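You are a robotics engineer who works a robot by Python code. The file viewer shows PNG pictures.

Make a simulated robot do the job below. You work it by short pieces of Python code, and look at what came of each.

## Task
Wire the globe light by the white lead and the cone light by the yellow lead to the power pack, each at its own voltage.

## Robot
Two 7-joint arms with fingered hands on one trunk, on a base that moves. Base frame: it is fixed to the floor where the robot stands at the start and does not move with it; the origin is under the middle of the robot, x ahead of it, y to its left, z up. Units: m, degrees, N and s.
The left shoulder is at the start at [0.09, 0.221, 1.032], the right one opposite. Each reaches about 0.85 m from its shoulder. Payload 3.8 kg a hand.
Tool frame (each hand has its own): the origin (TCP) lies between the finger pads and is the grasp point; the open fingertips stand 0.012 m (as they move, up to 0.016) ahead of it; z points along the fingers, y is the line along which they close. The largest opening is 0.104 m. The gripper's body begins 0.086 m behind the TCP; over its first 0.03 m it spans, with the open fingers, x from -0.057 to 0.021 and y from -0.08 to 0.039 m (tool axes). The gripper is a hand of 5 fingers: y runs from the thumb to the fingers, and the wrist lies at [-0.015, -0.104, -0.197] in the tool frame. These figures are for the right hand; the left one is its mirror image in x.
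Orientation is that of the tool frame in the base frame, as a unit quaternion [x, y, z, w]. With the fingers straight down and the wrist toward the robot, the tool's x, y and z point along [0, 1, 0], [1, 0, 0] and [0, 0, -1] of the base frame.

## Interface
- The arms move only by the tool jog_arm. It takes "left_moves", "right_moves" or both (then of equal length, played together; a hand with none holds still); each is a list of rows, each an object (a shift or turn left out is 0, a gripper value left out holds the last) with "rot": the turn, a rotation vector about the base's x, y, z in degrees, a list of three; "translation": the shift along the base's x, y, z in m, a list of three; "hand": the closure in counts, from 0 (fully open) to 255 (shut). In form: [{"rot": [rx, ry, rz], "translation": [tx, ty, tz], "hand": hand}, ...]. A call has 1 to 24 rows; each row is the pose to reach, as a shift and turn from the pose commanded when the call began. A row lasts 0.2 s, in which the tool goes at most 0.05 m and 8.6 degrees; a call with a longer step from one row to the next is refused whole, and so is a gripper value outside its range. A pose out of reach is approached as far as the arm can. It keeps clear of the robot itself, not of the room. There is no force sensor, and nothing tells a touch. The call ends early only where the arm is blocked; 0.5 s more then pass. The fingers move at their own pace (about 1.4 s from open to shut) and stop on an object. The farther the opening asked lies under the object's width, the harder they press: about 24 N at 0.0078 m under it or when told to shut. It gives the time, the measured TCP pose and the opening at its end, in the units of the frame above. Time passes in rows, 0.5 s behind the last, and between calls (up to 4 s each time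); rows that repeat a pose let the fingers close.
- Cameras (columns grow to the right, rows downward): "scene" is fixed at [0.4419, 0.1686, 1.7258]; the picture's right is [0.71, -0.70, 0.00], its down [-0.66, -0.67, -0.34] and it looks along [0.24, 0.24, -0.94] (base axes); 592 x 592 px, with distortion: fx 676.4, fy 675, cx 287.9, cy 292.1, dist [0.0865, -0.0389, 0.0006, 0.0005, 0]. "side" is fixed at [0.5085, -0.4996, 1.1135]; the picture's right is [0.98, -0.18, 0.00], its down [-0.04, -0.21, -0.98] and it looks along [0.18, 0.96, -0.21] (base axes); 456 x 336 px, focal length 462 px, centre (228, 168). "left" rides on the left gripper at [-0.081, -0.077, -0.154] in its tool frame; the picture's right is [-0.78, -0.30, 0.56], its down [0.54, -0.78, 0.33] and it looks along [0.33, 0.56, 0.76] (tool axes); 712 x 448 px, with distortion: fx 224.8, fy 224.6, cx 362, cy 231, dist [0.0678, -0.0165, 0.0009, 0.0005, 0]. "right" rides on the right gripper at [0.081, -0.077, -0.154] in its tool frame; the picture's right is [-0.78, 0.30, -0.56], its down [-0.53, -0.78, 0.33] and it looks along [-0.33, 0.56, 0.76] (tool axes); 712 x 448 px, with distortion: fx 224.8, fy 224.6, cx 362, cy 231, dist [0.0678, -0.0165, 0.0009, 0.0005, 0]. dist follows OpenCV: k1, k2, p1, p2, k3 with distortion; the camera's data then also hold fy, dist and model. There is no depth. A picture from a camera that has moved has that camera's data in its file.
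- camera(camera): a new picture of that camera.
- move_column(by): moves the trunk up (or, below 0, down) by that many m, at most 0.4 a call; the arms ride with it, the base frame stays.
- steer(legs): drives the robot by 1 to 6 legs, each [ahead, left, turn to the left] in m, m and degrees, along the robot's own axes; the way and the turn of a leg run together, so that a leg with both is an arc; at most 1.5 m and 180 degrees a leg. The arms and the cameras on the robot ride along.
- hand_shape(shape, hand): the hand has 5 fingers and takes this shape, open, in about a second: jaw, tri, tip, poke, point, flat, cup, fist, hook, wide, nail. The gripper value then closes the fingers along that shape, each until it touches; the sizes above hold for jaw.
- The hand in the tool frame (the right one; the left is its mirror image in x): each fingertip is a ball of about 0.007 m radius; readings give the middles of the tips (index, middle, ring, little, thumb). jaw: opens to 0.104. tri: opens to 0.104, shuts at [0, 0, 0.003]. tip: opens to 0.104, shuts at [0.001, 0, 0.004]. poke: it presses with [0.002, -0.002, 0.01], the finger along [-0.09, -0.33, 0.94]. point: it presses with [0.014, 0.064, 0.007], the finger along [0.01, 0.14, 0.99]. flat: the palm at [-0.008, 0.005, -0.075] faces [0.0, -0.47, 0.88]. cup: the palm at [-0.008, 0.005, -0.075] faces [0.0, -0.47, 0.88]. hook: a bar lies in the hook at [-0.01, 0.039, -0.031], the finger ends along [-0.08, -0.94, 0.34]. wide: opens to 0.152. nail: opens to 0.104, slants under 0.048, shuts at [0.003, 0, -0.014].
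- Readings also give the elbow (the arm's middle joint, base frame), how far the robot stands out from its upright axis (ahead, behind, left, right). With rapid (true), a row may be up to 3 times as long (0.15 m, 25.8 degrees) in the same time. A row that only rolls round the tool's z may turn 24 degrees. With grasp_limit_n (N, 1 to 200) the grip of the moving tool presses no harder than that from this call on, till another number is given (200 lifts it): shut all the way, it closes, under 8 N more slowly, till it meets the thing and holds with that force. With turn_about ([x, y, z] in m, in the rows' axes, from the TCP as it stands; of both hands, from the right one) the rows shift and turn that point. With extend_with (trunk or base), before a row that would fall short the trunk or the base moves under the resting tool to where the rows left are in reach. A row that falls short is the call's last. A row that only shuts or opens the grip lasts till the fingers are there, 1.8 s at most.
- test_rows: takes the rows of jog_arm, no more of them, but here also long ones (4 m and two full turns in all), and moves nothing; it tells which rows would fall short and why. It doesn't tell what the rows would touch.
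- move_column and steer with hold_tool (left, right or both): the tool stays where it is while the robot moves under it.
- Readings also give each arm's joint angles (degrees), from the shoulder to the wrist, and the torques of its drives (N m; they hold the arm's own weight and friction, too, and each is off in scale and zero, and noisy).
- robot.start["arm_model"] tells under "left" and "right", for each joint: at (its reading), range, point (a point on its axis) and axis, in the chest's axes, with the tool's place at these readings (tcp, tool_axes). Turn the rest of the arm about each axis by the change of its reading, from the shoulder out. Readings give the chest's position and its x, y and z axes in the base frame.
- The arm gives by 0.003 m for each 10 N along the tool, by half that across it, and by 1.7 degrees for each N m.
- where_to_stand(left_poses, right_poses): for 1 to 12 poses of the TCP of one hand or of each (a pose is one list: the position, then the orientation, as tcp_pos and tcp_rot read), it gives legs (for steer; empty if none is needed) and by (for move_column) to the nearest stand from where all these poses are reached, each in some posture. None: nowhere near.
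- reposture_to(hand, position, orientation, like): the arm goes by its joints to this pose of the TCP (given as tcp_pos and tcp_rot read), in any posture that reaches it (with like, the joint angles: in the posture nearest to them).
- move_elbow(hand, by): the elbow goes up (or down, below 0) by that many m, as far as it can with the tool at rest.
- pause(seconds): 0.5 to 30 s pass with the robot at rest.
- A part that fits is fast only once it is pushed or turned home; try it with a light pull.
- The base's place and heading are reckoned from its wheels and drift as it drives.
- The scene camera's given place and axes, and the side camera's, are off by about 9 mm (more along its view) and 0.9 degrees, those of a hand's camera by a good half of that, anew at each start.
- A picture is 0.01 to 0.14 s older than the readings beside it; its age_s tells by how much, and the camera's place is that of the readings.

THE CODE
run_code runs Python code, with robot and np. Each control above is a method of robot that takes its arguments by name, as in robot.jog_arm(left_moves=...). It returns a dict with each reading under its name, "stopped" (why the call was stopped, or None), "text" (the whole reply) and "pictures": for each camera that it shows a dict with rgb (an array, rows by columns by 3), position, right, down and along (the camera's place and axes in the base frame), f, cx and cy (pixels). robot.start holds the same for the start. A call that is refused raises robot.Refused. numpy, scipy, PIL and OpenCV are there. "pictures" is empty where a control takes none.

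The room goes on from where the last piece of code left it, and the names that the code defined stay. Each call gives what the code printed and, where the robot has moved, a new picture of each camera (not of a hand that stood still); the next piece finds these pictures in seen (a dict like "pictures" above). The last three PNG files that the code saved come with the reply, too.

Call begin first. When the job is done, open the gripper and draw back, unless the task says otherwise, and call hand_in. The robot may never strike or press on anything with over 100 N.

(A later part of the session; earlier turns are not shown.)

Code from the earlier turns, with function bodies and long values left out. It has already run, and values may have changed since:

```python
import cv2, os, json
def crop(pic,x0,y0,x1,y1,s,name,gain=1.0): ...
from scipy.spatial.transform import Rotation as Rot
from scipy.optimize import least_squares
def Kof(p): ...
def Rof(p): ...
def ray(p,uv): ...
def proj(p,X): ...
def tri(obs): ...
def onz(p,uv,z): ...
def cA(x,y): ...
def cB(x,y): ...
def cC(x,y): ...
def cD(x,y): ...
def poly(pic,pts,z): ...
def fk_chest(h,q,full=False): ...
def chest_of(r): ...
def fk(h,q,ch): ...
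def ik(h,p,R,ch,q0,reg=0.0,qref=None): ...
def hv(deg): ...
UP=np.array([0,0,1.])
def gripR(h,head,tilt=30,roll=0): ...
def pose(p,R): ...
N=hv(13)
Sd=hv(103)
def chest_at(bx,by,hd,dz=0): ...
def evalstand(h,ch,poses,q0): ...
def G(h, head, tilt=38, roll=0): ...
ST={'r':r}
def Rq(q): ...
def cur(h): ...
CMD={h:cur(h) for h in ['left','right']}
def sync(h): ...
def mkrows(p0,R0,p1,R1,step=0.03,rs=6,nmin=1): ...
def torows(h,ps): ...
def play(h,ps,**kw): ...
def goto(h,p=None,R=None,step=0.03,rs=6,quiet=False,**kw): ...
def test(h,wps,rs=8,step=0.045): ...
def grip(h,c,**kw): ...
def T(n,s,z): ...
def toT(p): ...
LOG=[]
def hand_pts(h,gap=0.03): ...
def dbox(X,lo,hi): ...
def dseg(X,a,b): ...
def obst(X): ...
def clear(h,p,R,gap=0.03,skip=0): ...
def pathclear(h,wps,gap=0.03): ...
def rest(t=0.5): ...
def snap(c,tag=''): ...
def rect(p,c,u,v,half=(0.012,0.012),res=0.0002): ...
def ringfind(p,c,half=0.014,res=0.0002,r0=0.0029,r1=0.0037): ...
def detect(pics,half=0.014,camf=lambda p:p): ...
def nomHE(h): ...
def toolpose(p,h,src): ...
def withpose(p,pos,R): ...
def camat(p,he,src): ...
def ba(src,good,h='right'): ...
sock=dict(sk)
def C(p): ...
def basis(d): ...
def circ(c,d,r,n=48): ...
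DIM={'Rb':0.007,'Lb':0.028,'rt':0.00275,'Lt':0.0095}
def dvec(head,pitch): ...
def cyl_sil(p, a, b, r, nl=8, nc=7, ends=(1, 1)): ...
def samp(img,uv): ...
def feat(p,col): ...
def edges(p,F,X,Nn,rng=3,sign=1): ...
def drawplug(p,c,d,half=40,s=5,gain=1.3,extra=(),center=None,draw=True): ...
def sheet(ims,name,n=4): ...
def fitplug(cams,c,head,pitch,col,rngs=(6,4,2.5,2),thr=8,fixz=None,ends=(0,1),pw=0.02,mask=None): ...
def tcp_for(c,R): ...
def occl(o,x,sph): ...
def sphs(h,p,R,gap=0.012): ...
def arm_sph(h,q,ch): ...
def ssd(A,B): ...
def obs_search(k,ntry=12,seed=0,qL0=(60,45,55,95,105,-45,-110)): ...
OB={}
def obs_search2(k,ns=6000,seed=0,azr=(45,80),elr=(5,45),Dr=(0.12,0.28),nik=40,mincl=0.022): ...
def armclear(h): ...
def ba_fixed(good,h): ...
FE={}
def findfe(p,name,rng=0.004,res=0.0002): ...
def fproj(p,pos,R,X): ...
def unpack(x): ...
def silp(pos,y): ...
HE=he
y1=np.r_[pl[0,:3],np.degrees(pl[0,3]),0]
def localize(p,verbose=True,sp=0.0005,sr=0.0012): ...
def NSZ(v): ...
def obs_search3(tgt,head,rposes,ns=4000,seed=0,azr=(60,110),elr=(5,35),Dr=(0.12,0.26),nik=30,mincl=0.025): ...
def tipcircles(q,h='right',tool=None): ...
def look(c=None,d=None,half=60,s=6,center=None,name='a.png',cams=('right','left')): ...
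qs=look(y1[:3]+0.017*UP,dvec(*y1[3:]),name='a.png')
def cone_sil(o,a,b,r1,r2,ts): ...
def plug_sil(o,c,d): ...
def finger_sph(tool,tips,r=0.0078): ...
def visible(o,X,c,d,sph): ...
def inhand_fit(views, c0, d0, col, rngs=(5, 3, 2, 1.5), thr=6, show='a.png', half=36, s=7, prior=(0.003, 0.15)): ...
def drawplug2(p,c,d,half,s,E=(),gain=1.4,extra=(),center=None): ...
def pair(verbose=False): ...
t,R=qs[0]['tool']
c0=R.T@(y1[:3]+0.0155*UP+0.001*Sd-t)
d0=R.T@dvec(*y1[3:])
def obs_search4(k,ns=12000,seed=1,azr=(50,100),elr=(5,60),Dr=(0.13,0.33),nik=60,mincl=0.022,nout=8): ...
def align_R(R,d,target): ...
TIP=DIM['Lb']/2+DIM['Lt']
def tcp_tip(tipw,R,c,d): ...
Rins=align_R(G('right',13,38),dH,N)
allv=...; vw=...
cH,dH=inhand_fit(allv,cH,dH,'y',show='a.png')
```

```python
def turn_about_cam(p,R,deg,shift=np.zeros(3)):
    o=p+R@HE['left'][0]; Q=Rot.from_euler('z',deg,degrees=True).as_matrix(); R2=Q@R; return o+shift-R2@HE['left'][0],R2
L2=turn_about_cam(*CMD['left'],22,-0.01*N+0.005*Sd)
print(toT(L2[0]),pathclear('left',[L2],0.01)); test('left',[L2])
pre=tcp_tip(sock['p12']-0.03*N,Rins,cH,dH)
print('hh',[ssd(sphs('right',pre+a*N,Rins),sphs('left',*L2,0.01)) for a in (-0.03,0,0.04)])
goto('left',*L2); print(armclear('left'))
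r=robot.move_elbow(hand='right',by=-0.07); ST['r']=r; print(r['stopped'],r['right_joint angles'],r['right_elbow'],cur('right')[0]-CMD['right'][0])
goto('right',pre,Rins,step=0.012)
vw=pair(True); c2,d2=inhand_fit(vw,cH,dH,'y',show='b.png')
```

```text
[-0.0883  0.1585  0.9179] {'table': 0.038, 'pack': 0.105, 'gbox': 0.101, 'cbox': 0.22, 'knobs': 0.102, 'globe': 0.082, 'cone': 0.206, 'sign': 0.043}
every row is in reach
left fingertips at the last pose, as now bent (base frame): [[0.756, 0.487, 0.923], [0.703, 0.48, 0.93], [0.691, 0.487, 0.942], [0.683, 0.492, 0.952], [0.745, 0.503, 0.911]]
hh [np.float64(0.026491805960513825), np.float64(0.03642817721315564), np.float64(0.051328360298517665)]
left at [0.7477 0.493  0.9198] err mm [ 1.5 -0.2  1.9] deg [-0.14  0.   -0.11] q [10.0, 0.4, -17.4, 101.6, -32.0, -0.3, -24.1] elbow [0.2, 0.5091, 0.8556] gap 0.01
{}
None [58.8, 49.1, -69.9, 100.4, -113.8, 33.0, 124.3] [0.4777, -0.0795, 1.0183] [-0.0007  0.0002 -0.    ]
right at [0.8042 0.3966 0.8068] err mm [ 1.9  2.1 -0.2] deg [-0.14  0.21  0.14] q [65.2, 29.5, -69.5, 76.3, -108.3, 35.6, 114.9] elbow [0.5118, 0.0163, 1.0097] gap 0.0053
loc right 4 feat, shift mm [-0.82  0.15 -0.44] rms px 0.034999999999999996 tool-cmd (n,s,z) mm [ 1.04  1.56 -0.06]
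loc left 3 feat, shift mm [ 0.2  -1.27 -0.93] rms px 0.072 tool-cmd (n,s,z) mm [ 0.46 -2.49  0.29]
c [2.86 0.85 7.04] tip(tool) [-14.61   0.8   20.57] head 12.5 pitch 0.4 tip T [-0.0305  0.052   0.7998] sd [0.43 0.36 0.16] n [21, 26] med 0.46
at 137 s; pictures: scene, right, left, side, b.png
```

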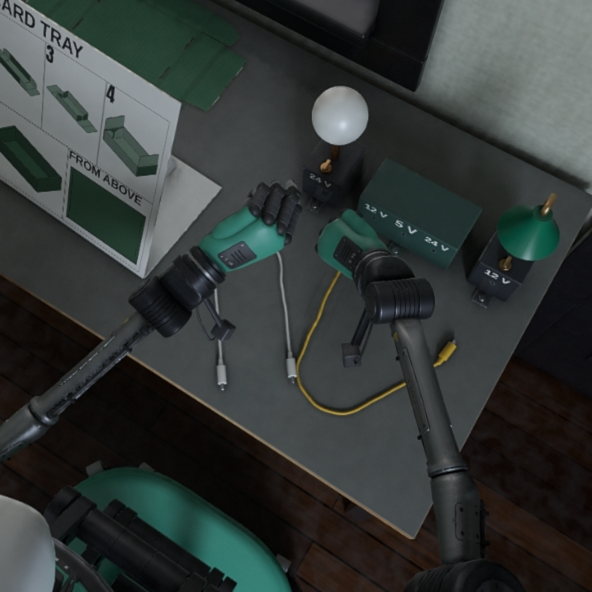

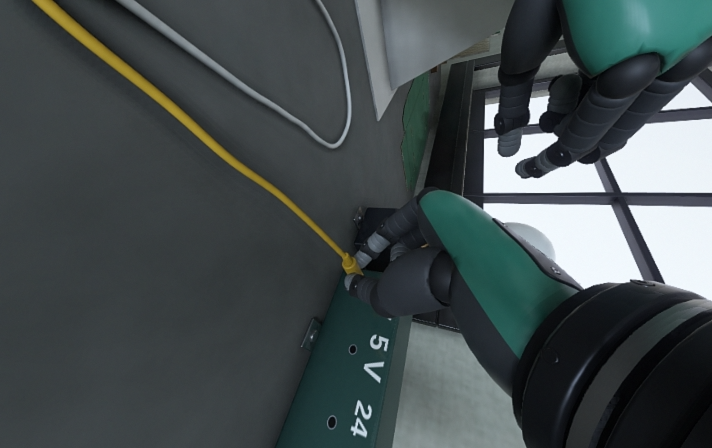

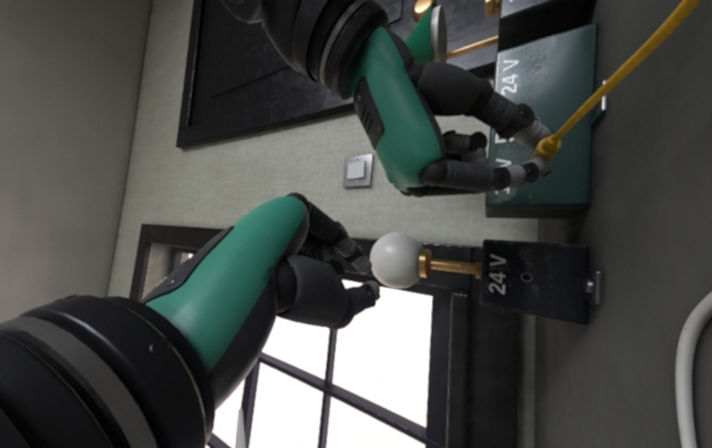

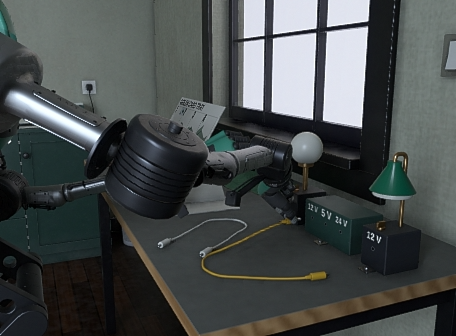

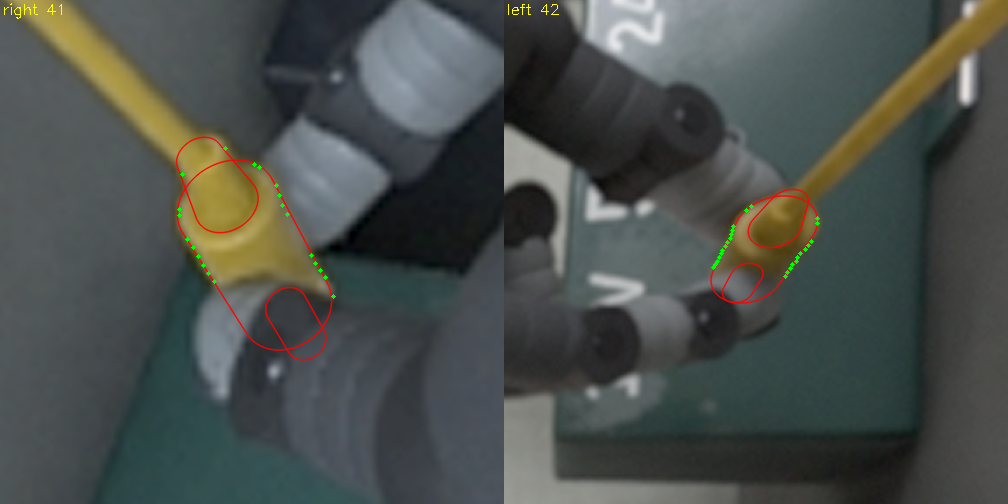

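```python
cH=(cH+c2)/2; dH=(dH+d2)/np.linalg.norm(dH+d2)
def tip_err(k,tool,c=None,d=None):
    c=cH if c is None else c; d=dH if d is None else d
    t,R=tool; e=NSZ(t+R@(c+d*TIP)-sock[k]); dw=R@d
    print('tip-socket (n,s,z) mm',np.round(e*1000,2),'yaw %.1f pitch %.1f'%(np.degrees(np.arctan2(dw@Sd,dw@N)),np.degrees(np.arcsin(dw[2])))); return e
def nudge(dn=0,ds=0,dz=0,step=0.004,**kw): return goto('right',CMD['right'][0]+dn*N+ds*Sd+dz*UP,step=step,**kw)
e=tip_err('p12',vw[0][1])
nudge(-0.007-e[0],-e[1],-e[2])
vw=pair(True); e=tip_err('p12',vw[0][1]); c2,d2=inhand_fit(vw,cH,dH,'y',show='a.png'); e2=tip_err('p12',vw[0][1],c2,d2)
```

```text
tip-socket (n,s,z) mm [-29.52   1.36  -0.19] yaw 0.3 pitch 0.3
right at [0.8262 0.3994 0.808 ] err mm [1.7 1.1 0.8] deg [-0.03  0.22  0.18] q [66.5, 25.8, -68.4, 68.6, -103.3, 36.2, 107.8] elbow [0.5193, 0.0302, 1.0106] gap 0.0021
loc right 5 feat, shift mm [ 0.2   0.17 -0.72] rms px 0.03 tool-cmd (n,s,z) mm [ 1.82  1.09 -0.7 ]
loc left 5 feat, shift mm [ 0.63 -1.31 -0.97] rms px 0.08900000000000001 tool-cmd (n,s,z) mm [ 0.86 -2.62  0.25]
tip-socket (n,s,z) mm [-6.23 -0.47 -0.69] yaw 0.3 pitch 0.2
c [2.79 1.09 8.06] tip(tool) [-14.82   0.66  21.4 ] head 11.5 pitch 0.8 tip T [-0.0066  0.05    0.7988] sd [0.53 0.33 0.18] n [21, 27] med 0.57
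tip-socket (n,s,z) mm [-6.1  -0.88 -1.29] yaw -1.5 pitch 0.8
at 144 s; pictures: scene, right, side, a.png
```

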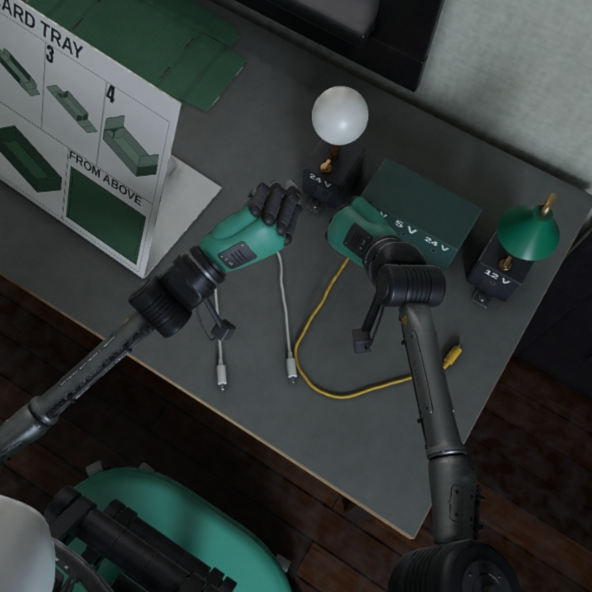

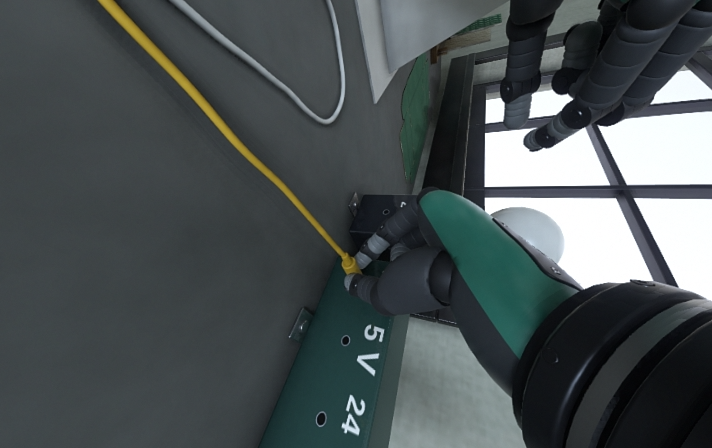

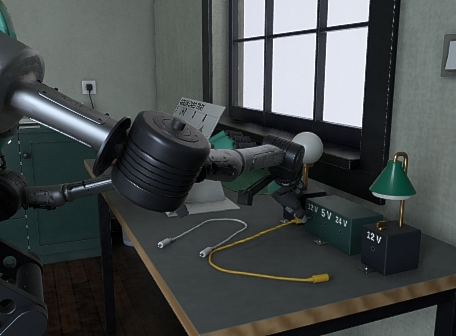

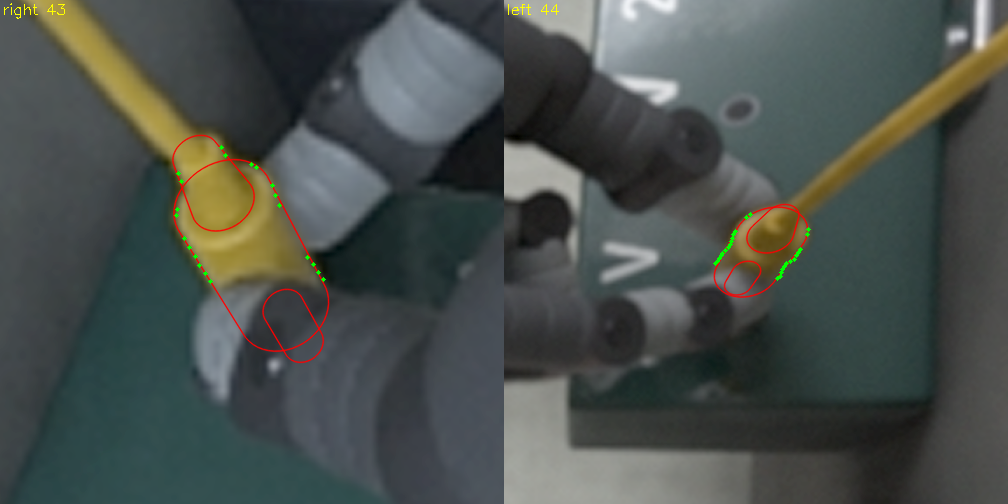

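```python
cH,dH=c2,d2
nudge(0.003,0.0007,0.0013,quiet=True)
vw=pair(True); cH,dH=inhand_fit(vw,cH,dH,'y',show=None); e=tip_err('p12',vw[0][1])
if np.hypot(e[1],e[2])>0.0005:
    nudge(0.0005,-e[1]*0.9,-e[2]*0.9,quiet=True); e[0]+=0.0005
nudge(0.004-e[0],0,0,step=0.0015)
vw=pair(True); c2,d2=inhand_fit(vw,cH,dH,'y',show='a.png'); e=tip_err('p12',vw[0][1],c2,d2)
print(ST['r']['right_joint torques'],ST['r']['right_fingertips'])
```

```text
loc right 5 feat, shift mm [-0.68  0.23 -0.62] rms px 0.042 tool-cmd (n,s,z) mm [ 1.47  1.92 -0.41]
loc left 6 feat, shift mm [ 0.66 -1.27 -1.04] rms px 0.08900000000000001 tool-cmd (n,s,z) mm [ 0.91 -2.6   0.18]
c [2.39 0.89 7.97] tip(tool) [-15.15   0.57  21.41] head 11.8 pitch 0.6 tip T [-0.0036  0.0515  0.8006] sd [0.4  0.35 0.21] n [19, 27] med 0.53
tip-socket (n,s,z) mm [-3.19  0.57  0.52] yaw -1.2 pitch 0.6
right at [0.8329 0.4028 0.8091] err mm [-1.5  2.   1.1] deg [-0.08  0.33  0.29] q [67.1, 24.3, -67.8, 65.8, -101.6, 36.7, 105.4] elbow [0.5202, 0.0412, 1.0122] gap 0.0026
loc right 6 feat, shift mm [ 0.88 -0.49 -0.03] rms px 0.036 tool-cmd (n,s,z) mm [ 1.18 -0.08  0.2 ]
loc left 7 feat, shift mm [ 0.58 -1.31 -0.98] rms px 0.09000000000000001 tool-cmd (n,s,z) mm [ 0.8  -2.66  0.29]
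c [2.39 0.89 7.97] tip(tool) [-15.15   0.57  21.41] head 11.7 pitch 0.6 tip T [0.0032 0.0489 0.8007] sd [3.   4.46 4.46] n [0, 0] med 0.0
tip-socket (n,s,z) mm [ 3.7  -1.97  0.64] yaw -1.3 pitch 0.6
[15.74, -0.54, 7.2, 3.81, 0.31, -0.92, -0.08] [[0.002, 0.0054, 0.0021], [-0.0084, -0.0038, -0.0579], [-0.0249, -0.0053, -0.0648], [-0.0366, -0.0057, -0.0703], [0.0003, -0.0038, 0.0012]]
at 147 s; pictures: scene, right, side, a.png
```

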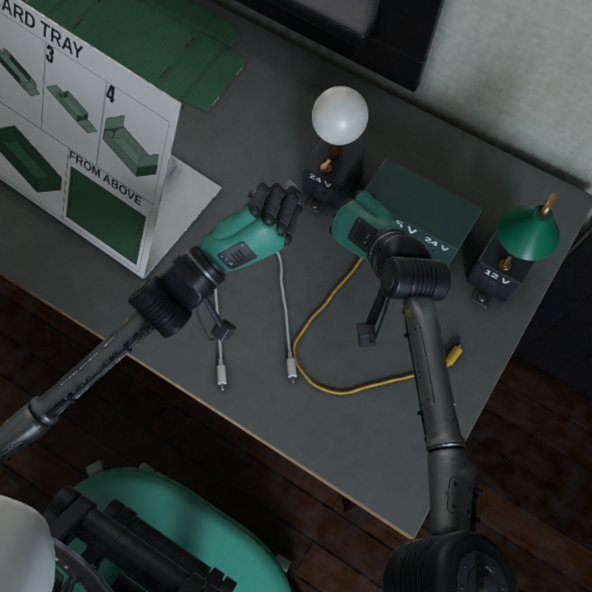

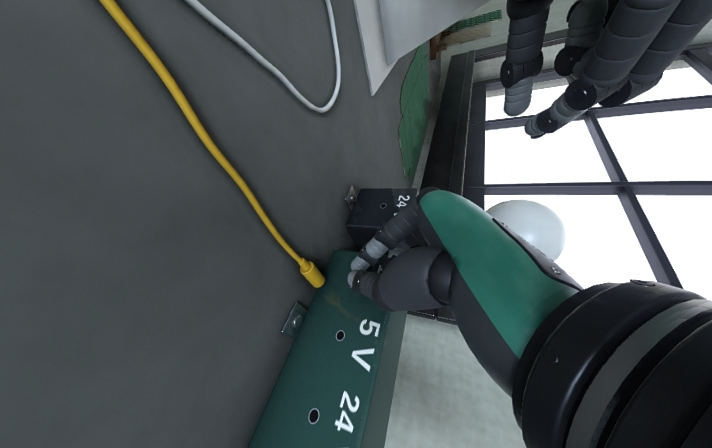

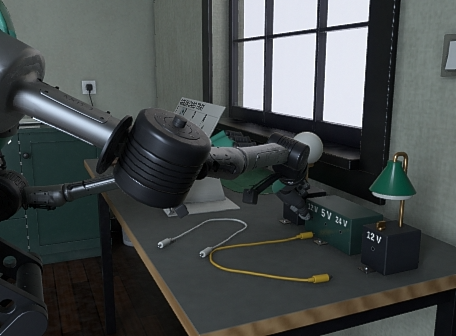

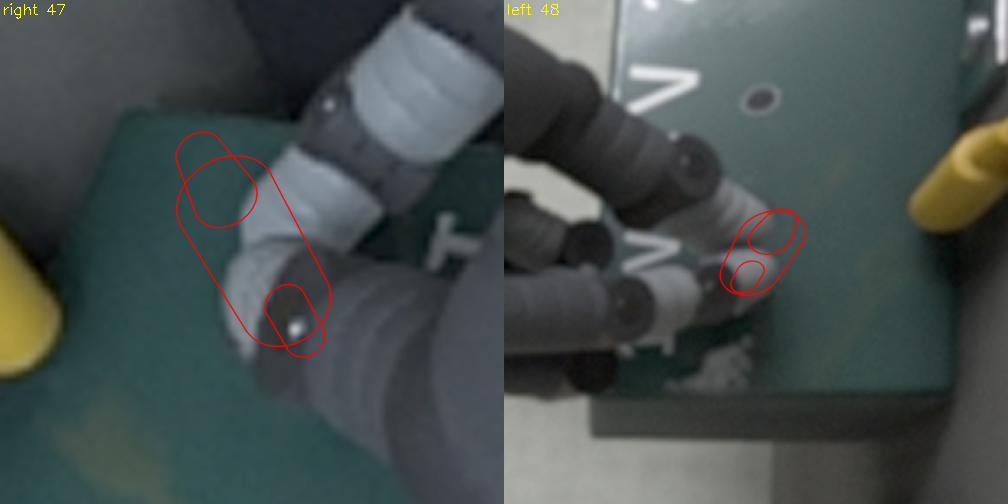

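```python
nudge(-0.02,0,0,quiet=True)
base_=CMD['right'][0].copy()
def meas(tag):
    rest(0.5); q=localize(snap('right'),False); t,R=q['tool']
    o=[nm for nm in FE if findfe(C(LOG[-1]),nm)]
    print(tag,'cmd',np.round(NSZ(CMD['right'][0]-base_)*1000,1),'act',np.round(NSZ(t-base_)*1000,2),'err',np.round(NSZ(t-CMD['right'][0])*1000,2),'read',np.round(NSZ(cur('right')[0]-CMD['right'][0])*1000,1),len(o))
    return q
meas('start')
for mv in [(3,0,0),(3,0,0),(3,0,0),(0,0.5,0),(0,0.5,0),(0,0.5,0),(0,-0.5,0),(0,-0.5,0),(0,-0.5,0),(0,-0.5,0),(0,0,0.5),(0,0,0.5),(0,0,-0.5),(0,0,-0.5),(0,0,-0.5),(2,0,0),(2,0,0),(2,0,0),(0,0,0),(0,0,0)]:
    nudge(*(np.array(mv)/1000),quiet=True); meas(str(mv))
```

```text
start cmd [0. 0. 0.] act [ 1.01 -0.15 -0.44] err [ 1.01 -0.15 -0.44] read [ 1.3 -1.  -1.1] 5
(3, 0, 0) cmd [3. 0. 0.] act [ 4.69  0.1  -0.7 ] err [ 1.69  0.1  -0.7 ] read [ 1.9  0.4 -1. ] 5
(3, 0, 0) cmd [6. 0. 0.] act [ 6.98  0.3  -1.07] err [ 0.98  0.3  -1.07] read [ 1.8  1.1 -1.6] 5
(3, 0, 0) cmd [9. 0. 0.] act [10.42  1.2  -1.53] err [ 1.42  1.2  -1.53] read [ 1.3  1.5 -2.1] 5
(0, 0.5, 0) cmd [9.  0.5 0. ] act [10.72  1.13 -0.95] err [ 1.72  0.63 -0.95] read [ 1.1  1.1 -1.2] 5
(0, 0.5, 0) cmd [9. 1. 0.] act [10.23  2.07 -0.24] err [ 1.23  1.07 -0.24] read [ 1.7 -0.3  0.8] 5
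(0, 0.5, 0) cmd [9.  1.5 0. ] act [9.7  2.89 0.46] err [0.7  1.39 0.46] read [1.6 1.  0.7] 5
(0, -0.5, 0) cmd [9. 1. 0.] act [ 9.05  2.36 -0.02] err [ 0.05  1.36 -0.02] read [0.7 1.4 0.7] 5
(0, -0.5, 0) cmd [9.  0.5 0. ] act [ 9.93  1.52 -0.55] err [ 0.93  1.02 -0.55] read [ 0.4  0.7 -0.2] 5
(0, -0.5, 0) cmd [9. 0. 0.] act [ 9.94  1.52 -0.5 ] err [ 0.94  1.52 -0.5 ] read [ 0.4  1.2 -0.1] 5
(0, -0.5, 0) cmd [ 9.  -0.5  0. ] act [ 9.43 -0.17 -0.45] err [ 0.43  0.33 -0.45] read [-0.2 -1.   0.3] 5
(0, 0, 0.5) cmd [ 9.  -0.5  0.5] act [9.05 0.73 0.23] err [ 0.05  1.23 -0.27] read [-0.8  1.5 -0. ] 5
(0, 0, 0.5) cmd [ 9.  -0.5  1. ] act [9.03 0.69 0.14] err [ 0.03  1.19 -0.86] read [-0.8  1.4 -0.5] 5
(0, 0, -0.5) cmd [ 9.  -0.5  0.5] act [ 9.81 -0.13 -0.34] err [ 0.81  0.37 -0.84] read [ 1. -0. -0.] 5
(0, 0, -0.5) cmd [ 9.  -0.5  0. ] act [ 9.82 -0.14 -0.3 ] err [ 0.82  0.36 -0.3 ] read [ 1.  -0.   0.5] 5
(0, 0, -0.5) cmd [ 9.  -0.5 -0.5] act [ 9.84 -0.17 -0.31] err [0.84 0.33 0.19] read [ 1. -0.  1.] 5
(2, 0, 0) cmd [11.  -0.5 -0.5] act [11.46 -0.47 -0.72] err [ 0.46  0.03 -0.22] read [ 1.  -1.1 -0.4] 5
(2, 0, 0) cmd [13.  -0.5 -0.5] act [13.61 -0.61 -0.86] err [ 0.61 -0.11 -0.36] read [ 1.2 -1.1 -0.5] 5
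(2, 0, 0) cmd [15.  -0.5 -0.5] act [14.82 -0.15 -0.95] err [-0.18  0.35 -0.45] read [-0.7  0.2 -0.9] 5
(0, 0, 0) cmd [15.  -0.5 -0.5] act [14.8  -0.16 -1.02] err [-0.2   0.34 -0.52] read [-0.8  0.2 -1. ] 5
(0, 0, 0) cmd [15.  -0.5 -0.5] act [14.81 -0.16 -1.03] err [-0.19  0.34 -0.53] read [-0.8  0.2 -1. ] 5
at 168 s; pictures: scene, right, side
```

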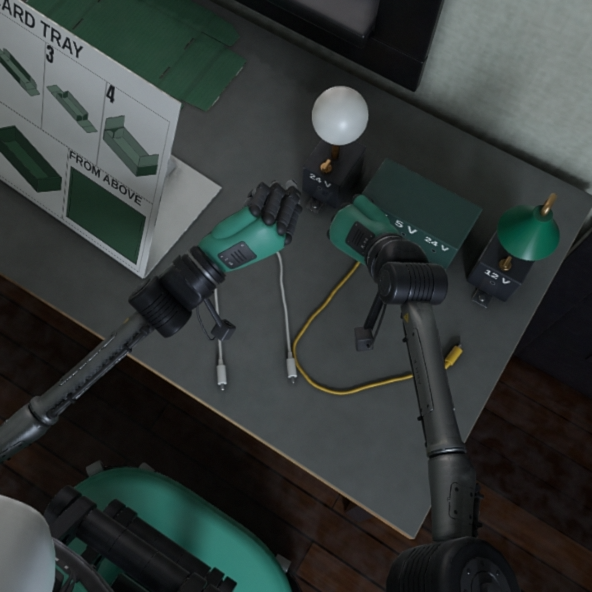

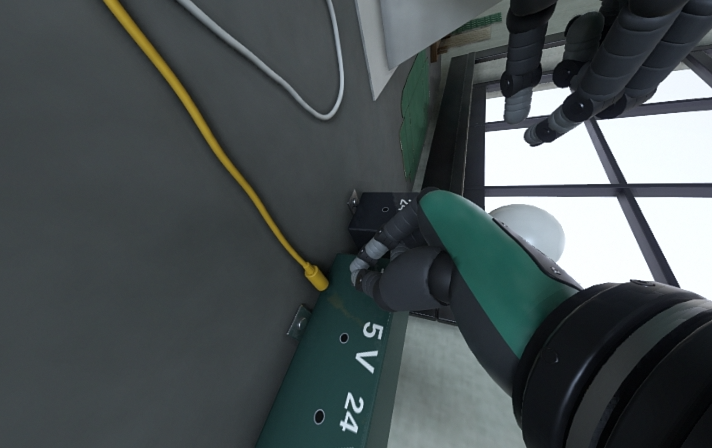

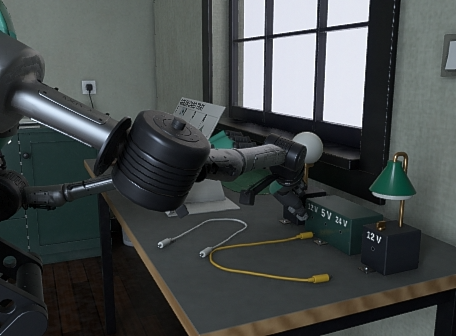

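```python
for i in range(29,48,2):
    tp=LOG[i]['right_tips']; print(i,np.round(tp[0]*1000,1),np.round(tp[4]*1000,1),'sep',np.round(np.linalg.norm(tp[0]-tp[4])*1000,1),np.round(tp[1]*1000,1))
ims=[cv2.resize(LOG[i]['rgb'][235:305,325:395],None,fx=6,fy=6,interpolation=cv2.INTER_CUBIC) for i in (31,33,35,37,39,41,43,45)]
sheet(ims,'c.png',4)
goto('right',T(-0.07,0.03,0.85),G('right',13,38)); grip('right',185,grasp_limit_n=200)
rest(); qa=localize(snap('right')); qb=localize(snap('left'))
```

```text
29 [ 0.1 21.8  4. ] [ -1.4 -22.2   3.3] sep 44.0 [ -8.9  -3.5 -46.9]
31 [ 0.7 12.   4.1] [  0.3 -10.1   2.4] sep 22.2 [ -8.4  -3.7 -48.5]
33 [ 0.8 13.1  4.7] [  0.3 -10.1   2.4] sep 23.3 [ -8.5  -3.6 -52.3]
35 [ 1.2 11.3  4.7] [  1.1 -10.    3.4] sep 21.3 [ -8.2  -2.  -57.9]
37 [ 1.2 11.3  4.7] [  1.1 -10.    3.4] sep 21.3 [ -8.2  -2.  -57.9]
39 [ 1.2 11.3  4.7] [  1.1 -10.    3.4] sep 21.3 [ -8.2  -2.  -57.9]
41 [ 1.2 11.3  4.7] [ 1.1 -9.6  2.7] sep 21.0 [ -7.6  -2.1 -59.2]
43 [ 0.5 10.9  4.7] [ 1.1 -9.6  2.7] sep 20.6 [ -7.6  -2.1 -59.2]
45 [ 0.5 10.9  4.7] [  0.9 -10.1   3.3] sep 21.1 [ -7.6  -2.1 -59.2]
47 [2.  5.4 2.1] [ 0.3 -3.8  1.2] sep 9.4 [ -8.4  -3.8 -57.9]
right at [0.7941 0.3727 0.8515] err mm [1.2 0.7 1.5] deg [-0.03 -0.19 -0.5 ] q [67.4, 36.1, -68.6, 85.7, -108.2, 39.4, 119.5] elbow [0.5145, -0.0184, 1.0288] gap 0.0
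right gap 0.0263 tips [-0.0006, 0.0214, 0.004] [-0.0003, -0.0218, 0.0028] None
loc right 9 feat, shift mm [-0.28  0.45 -0.2 ] rms px 0.052000000000000005 tool-cmd (n,s,z) mm [1.8  1.27 1.2 ]
loc left 9 feat, shift mm [ 0.55 -1.31 -1.04] rms px 0.07600000000000001 tool-cmd (n,s,z) mm [ 0.79 -2.61  0.24]
at 171 s; pictures: scene, right, side, c.png
```

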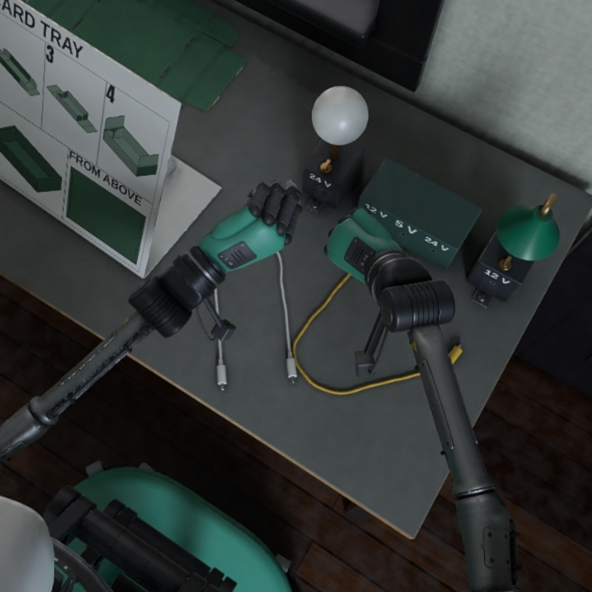

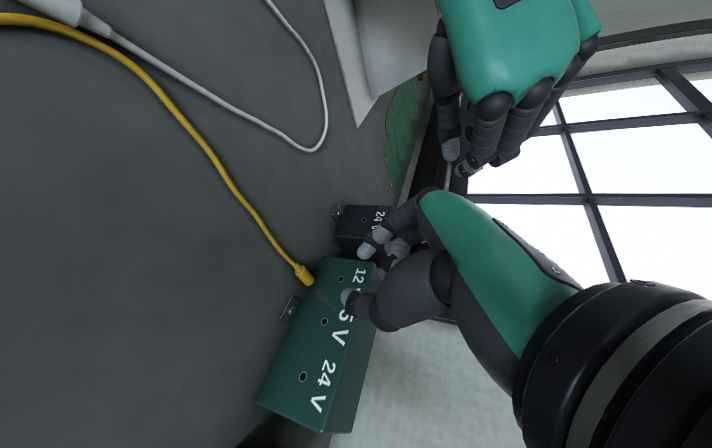

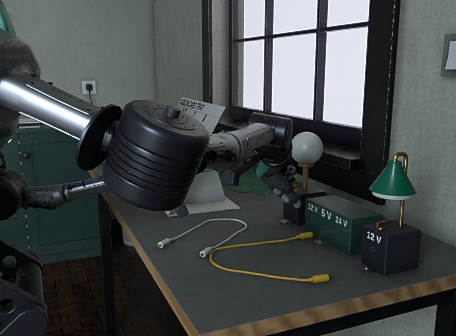

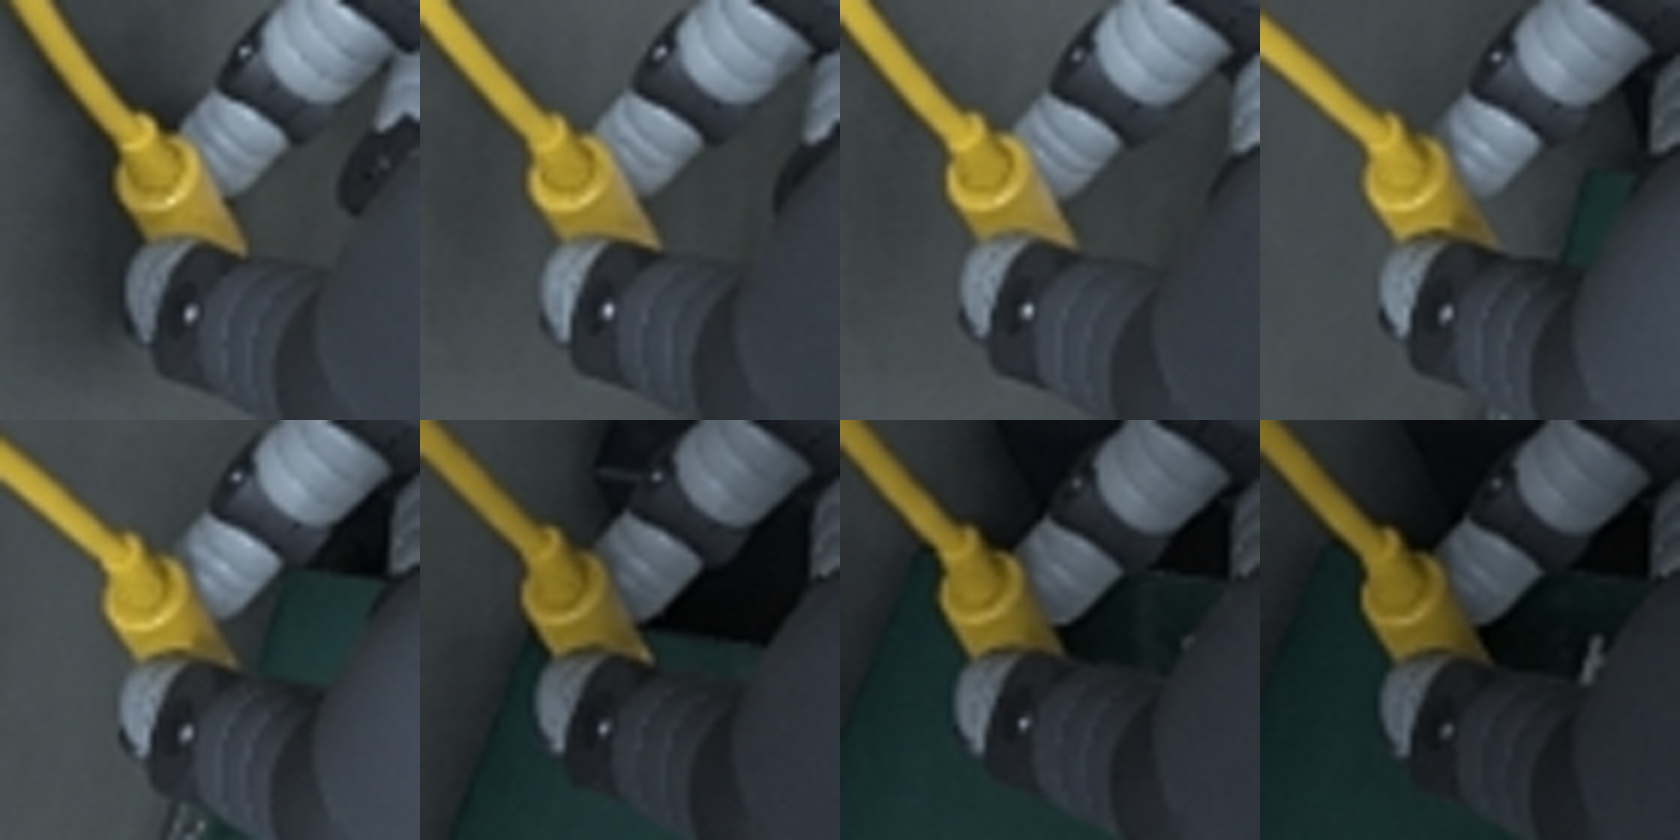

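```python
def topview(q,n0,n1,s0,s1,z=0.762,res=0.0005,gain=1.3,grid=0.02):
    c=T((n0+n1)/2,(s0+s1)/2,z); im,a,b=rect(q,c,-Sd,-N,((s1-s0)/2,(n1-n0)/2),res)
    A,B=np.meshgrid(a,b); X=c-A[...,None]*Sd-B[...,None]*N; v=(X-q['position'])@Rof(q)
    bad=(v[...,2]<0.02)|(np.hypot(v[...,0],v[...,1])>2.0*v[...,2]); im[bad]=0
    im=(255*(np.clip(im,0,255)/255)**(1/gain)).astype(np.uint8).copy()
    for s_ in np.arange(np.ceil(s0/grid)*grid,s1,grid):
        x=int(round((s1-s_)/res)); im[::4,x:x+1]=(0,255,255); cv2.putText(im,'%d'%round(s_*1000),(x+1,10),0,0.33,(255,255,0),1)
    for n_ in np.arange(np.ceil(n0/grid)*grid,n1,grid):
        y=int(round((n1-n_)/res)); im[y:y+1,::4]=(0,255,255); cv2.putText(im,'%d'%round(n_*1000),(1,y-1),0,0.33,(255,255,0),1)
    return im
c_=onz(qa,(305,275),0.766); print(toT(c_))
y1=fitplug([qa,qb],c_,0,0,'y',rngs=(8,6,4,2.5,2),fixz=0.7661,pw=1)
sheet([drawplug(q,y1[:3],dvec(*y1[3:])) for q in (qa,qb)],'a.png')
sheet([topview(q,-0.34,0.0,-0.06,0.28) for q in (qa,qb)],'b.png',2)
```

```text
[-0.0209  0.0393  0.766 ]
fit [ 0.8376  0.3907  0.7662 14.4185 -0.3852] T [-0.0222  0.0381  0.7662] med res 0.13 n 48
at 171 s; pictures: a.png, b.png
```

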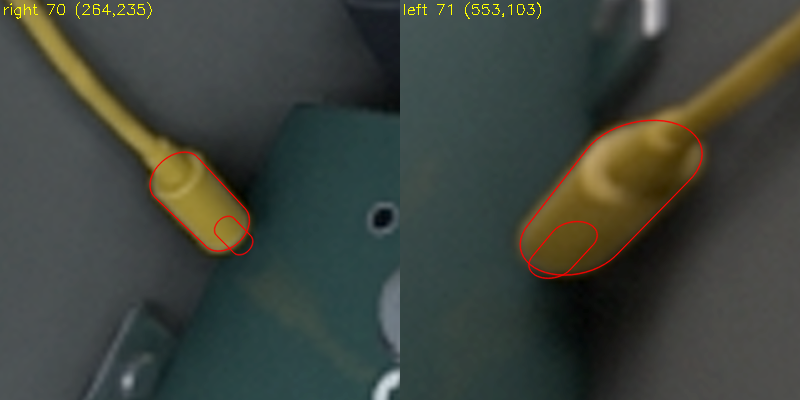

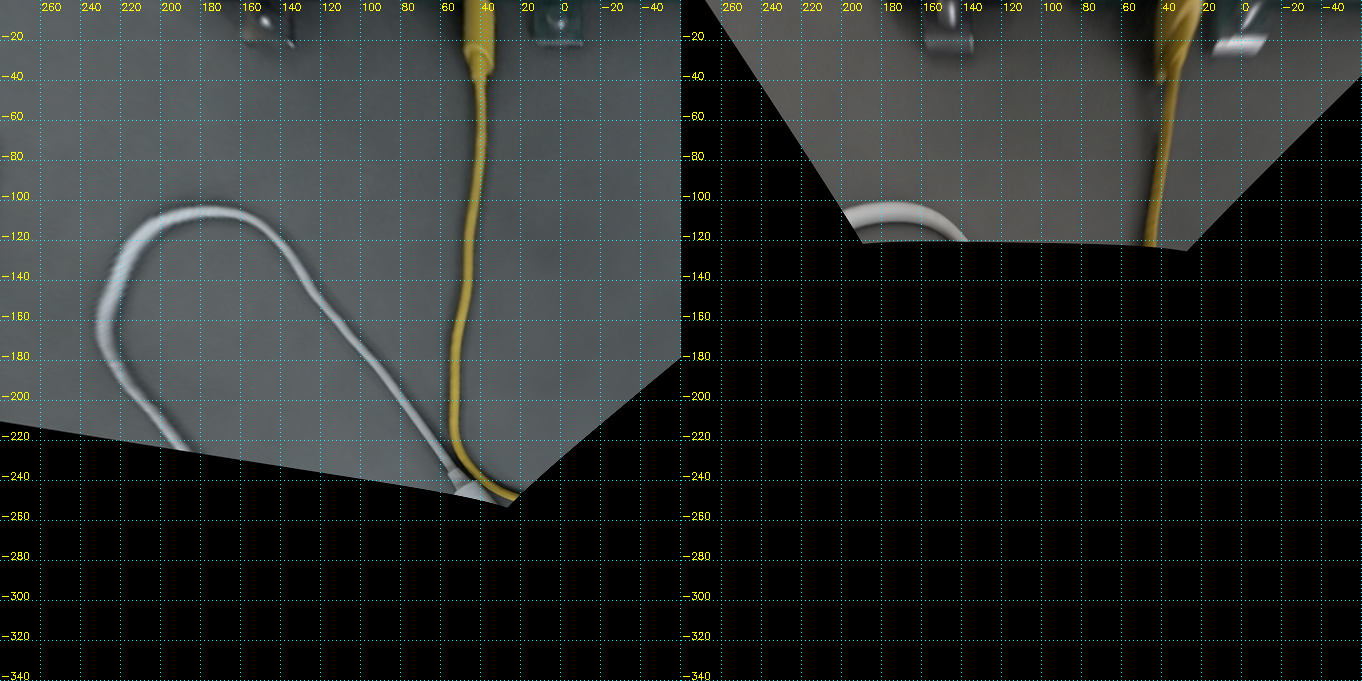

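```python
PINM=np.array([0.0006,0.0003,0.0035])
def tipsT(q):
    t,R=q['tool']; return np.array([t+R@q['right_tips'][i] for i in (0,4)])
def straddle(y,tilt=40,roll=-3.4,back=0.0025,hover=True,g=192):
    R=G('right',y[3],tilt,roll); pk=y[:3]-back*hv(y[3]); pk[2]=0.7685
    fin=(pk-R@PINM,R); print('clear',clear('right',*fin,0.024,skip=2))
    if hover:
        grip('right',g,grasp_limit_n=200); goto('right',fin[0]+0.03*UP,R,quiet=True)
    goto('right',fin[0]+0.005*UP,R,step=0.008,quiet=True)
    for it in range(3):
        rest(); q=localize(snap('right'),False); t,Rm=q['tool']; e=t+Rm@PINM-pk-0.005*UP
        print('pinch err',np.round(NSZ(e)*1000,1))
        if np.hypot(e[0],e[1])<0.0009: break
        goto('right',CMD['right'][0]-e*0.8,quiet=True)
    return q,e
q,e=straddle(y1)
qs=look(y1[:3],dvec(*y1[3:]))
```

```text
clear {'table': 0.011, 'pack': 0.012, 'gbox': 0.044, 'cbox': 0.105, 'knobs': 0.074, 'globe': 0.095, 'cone': 0.084, 'sign': 0.228}
right gap 0.0244 tips [-0.0002, 0.02, 0.0041] [-0.0001, -0.0211, 0.0033] None
pinch err [0.9 0.5 0.1]
pinch err [ 0.6 -0.6  0.2]
loc right 3 feat, shift mm [-0.35  0.55  0.09] rms px 0.025 tool-cmd (n,s,z) mm [ 1.28 -0.12  0.39]
loc left 4 feat, shift mm [ 0.75 -1.15 -1.11] rms px 0.044000000000000004 tool-cmd (n,s,z) mm [ 1.02 -2.49  0.16]
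tips T [[-0.0236  0.0572  0.775 ]
 [-0.0233  0.0161  0.7731]] gap 0.0243
at 176 s; pictures: scene, right, side, a.png
```

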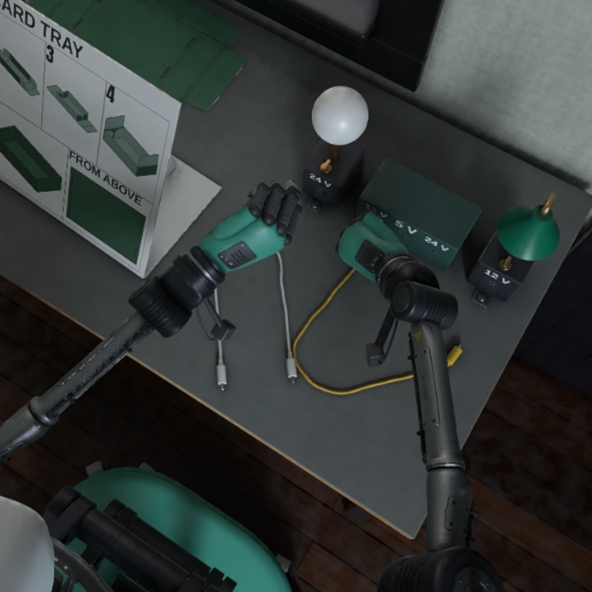

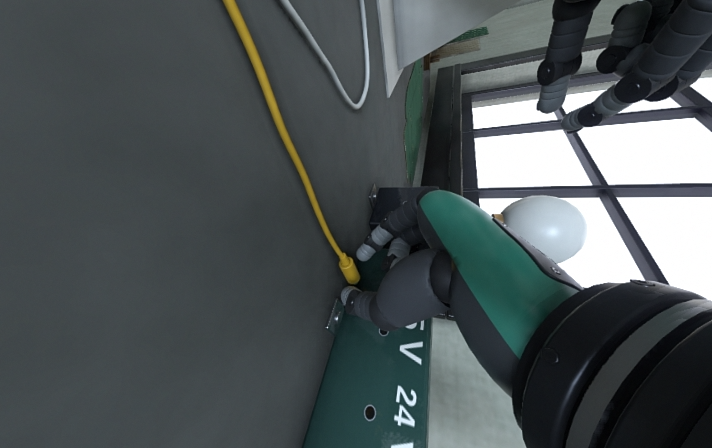

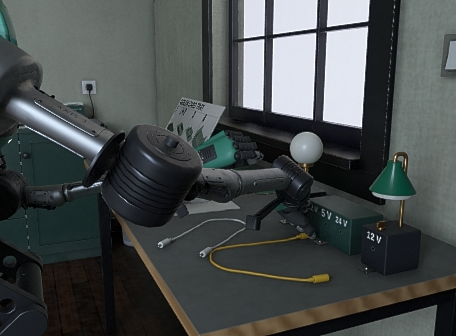

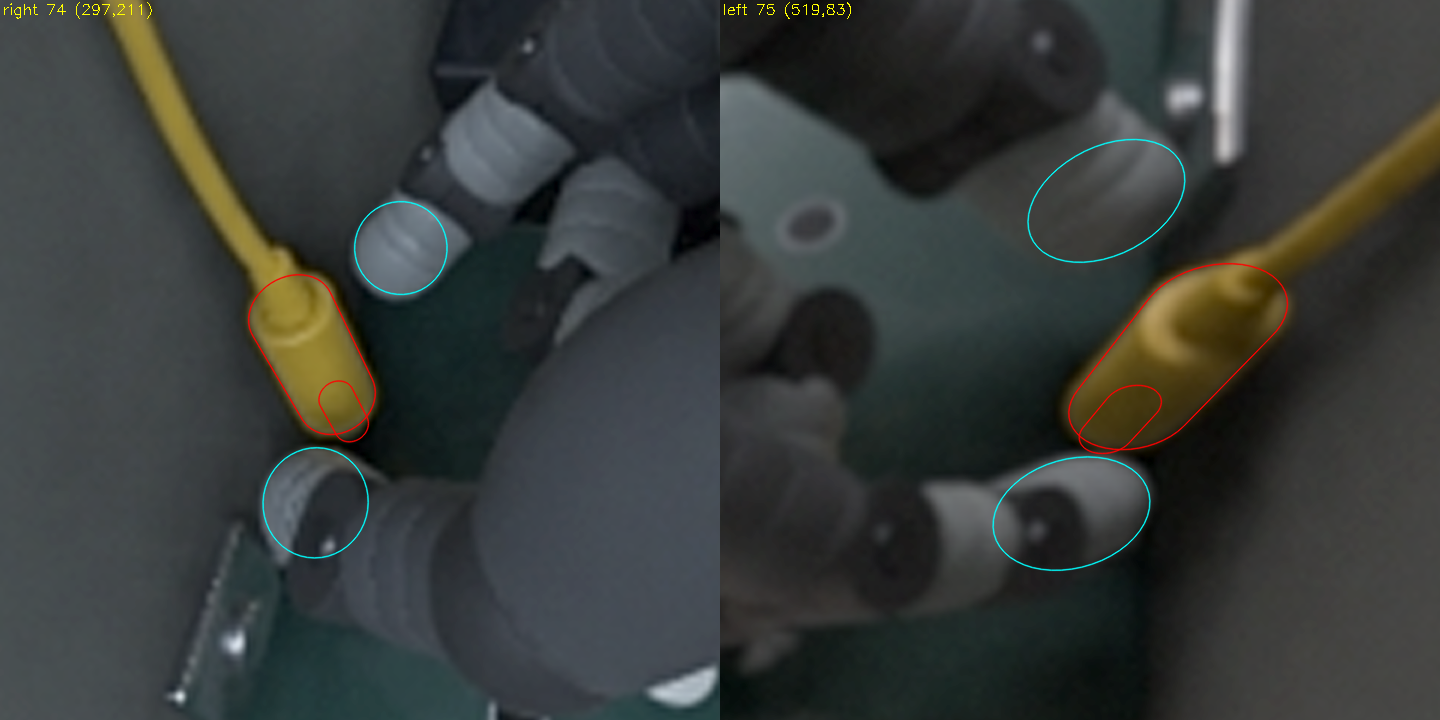

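```python
grip('right',208)
nudge(-0.001,0.001,-0.004,quiet=True); nudge(0,0,-0.0042,step=0.002,quiet=True)
rest(); q=localize(snap('right')); print(toT(tipsT(q)))
grip('right',255,grasp_limit_n=7); rest(1.0)
q=localize(snap('right')); print(toT(tipsT(q)))
nudge(-0.004,0,0.012,step=0.004,quiet=True)
vw=pair(True); t,R=vw[0][1]
cH,dH=inhand_fit(vw,np.array([0.0005,0.0005,0.0065]),R.T@dvec(*y1[3:]),'y',show='a.png')
def offs(c,d,tips):
    m=(tips[0]+tips[4])/2; v=c-m; print('plug centre from pinch: fwd %.1f down %.1f sep %.1f'%(v@d*1000,v@np.cross([0,-1.,0],d)*-1000,np.linalg.norm(tips[0]-tips[4])*1000))
offs(cH,dH,vw[0][0]['right_tips'])
```

```text
right gap 0.0182 tips [0.0006, 0.0144, 0.0045] [-0.0006, -0.0161, 0.0036] None
loc right 4 feat, shift mm [-0.14  0.91  0.05] rms px 0.065 tool-cmd (n,s,z) mm [0.22 0.65 3.24]
[[-0.0265  0.0551  0.7682]
 [-0.025   0.0208  0.7689]]
right gap 0.007 tips [0.0005, 0.0103, 0.0038] [-0.0022, -0.012, 0.0026] None
loc right 4 feat, shift mm [-0.3   0.59 -0.8 ] rms px 0.05 tool-cmd (n,s,z) mm [-0.03  1.39  2.76]
[[-0.0264  0.05    0.7684]
 [-0.0248  0.0288  0.769 ]]
loc right 5 feat, shift mm [-0.04  0.68 -0.2 ] rms px 0.036 tool-cmd (n,s,z) mm [ 0.48  0.62 -0.61]
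loc left 3 feat, shift mm [ 0.35 -1.05 -0.57] rms px 0.05 tool-cmd (n,s,z) mm [ 0.33 -2.8   0.21]
c [ 0.3  -1.15  7.12] tip(tool) [-16.57  -1.05  21.4 ] head 14.5 pitch -0.2 tip T [-0.0053  0.0386  0.7739] sd [0.39 0.37 0.2 ] n [25, 22] med 0.38
plug centre from pinch: fwd 1.8 down 3.3 sep 22.2
at 183 s; pictures: scene, right, side, a.png
```

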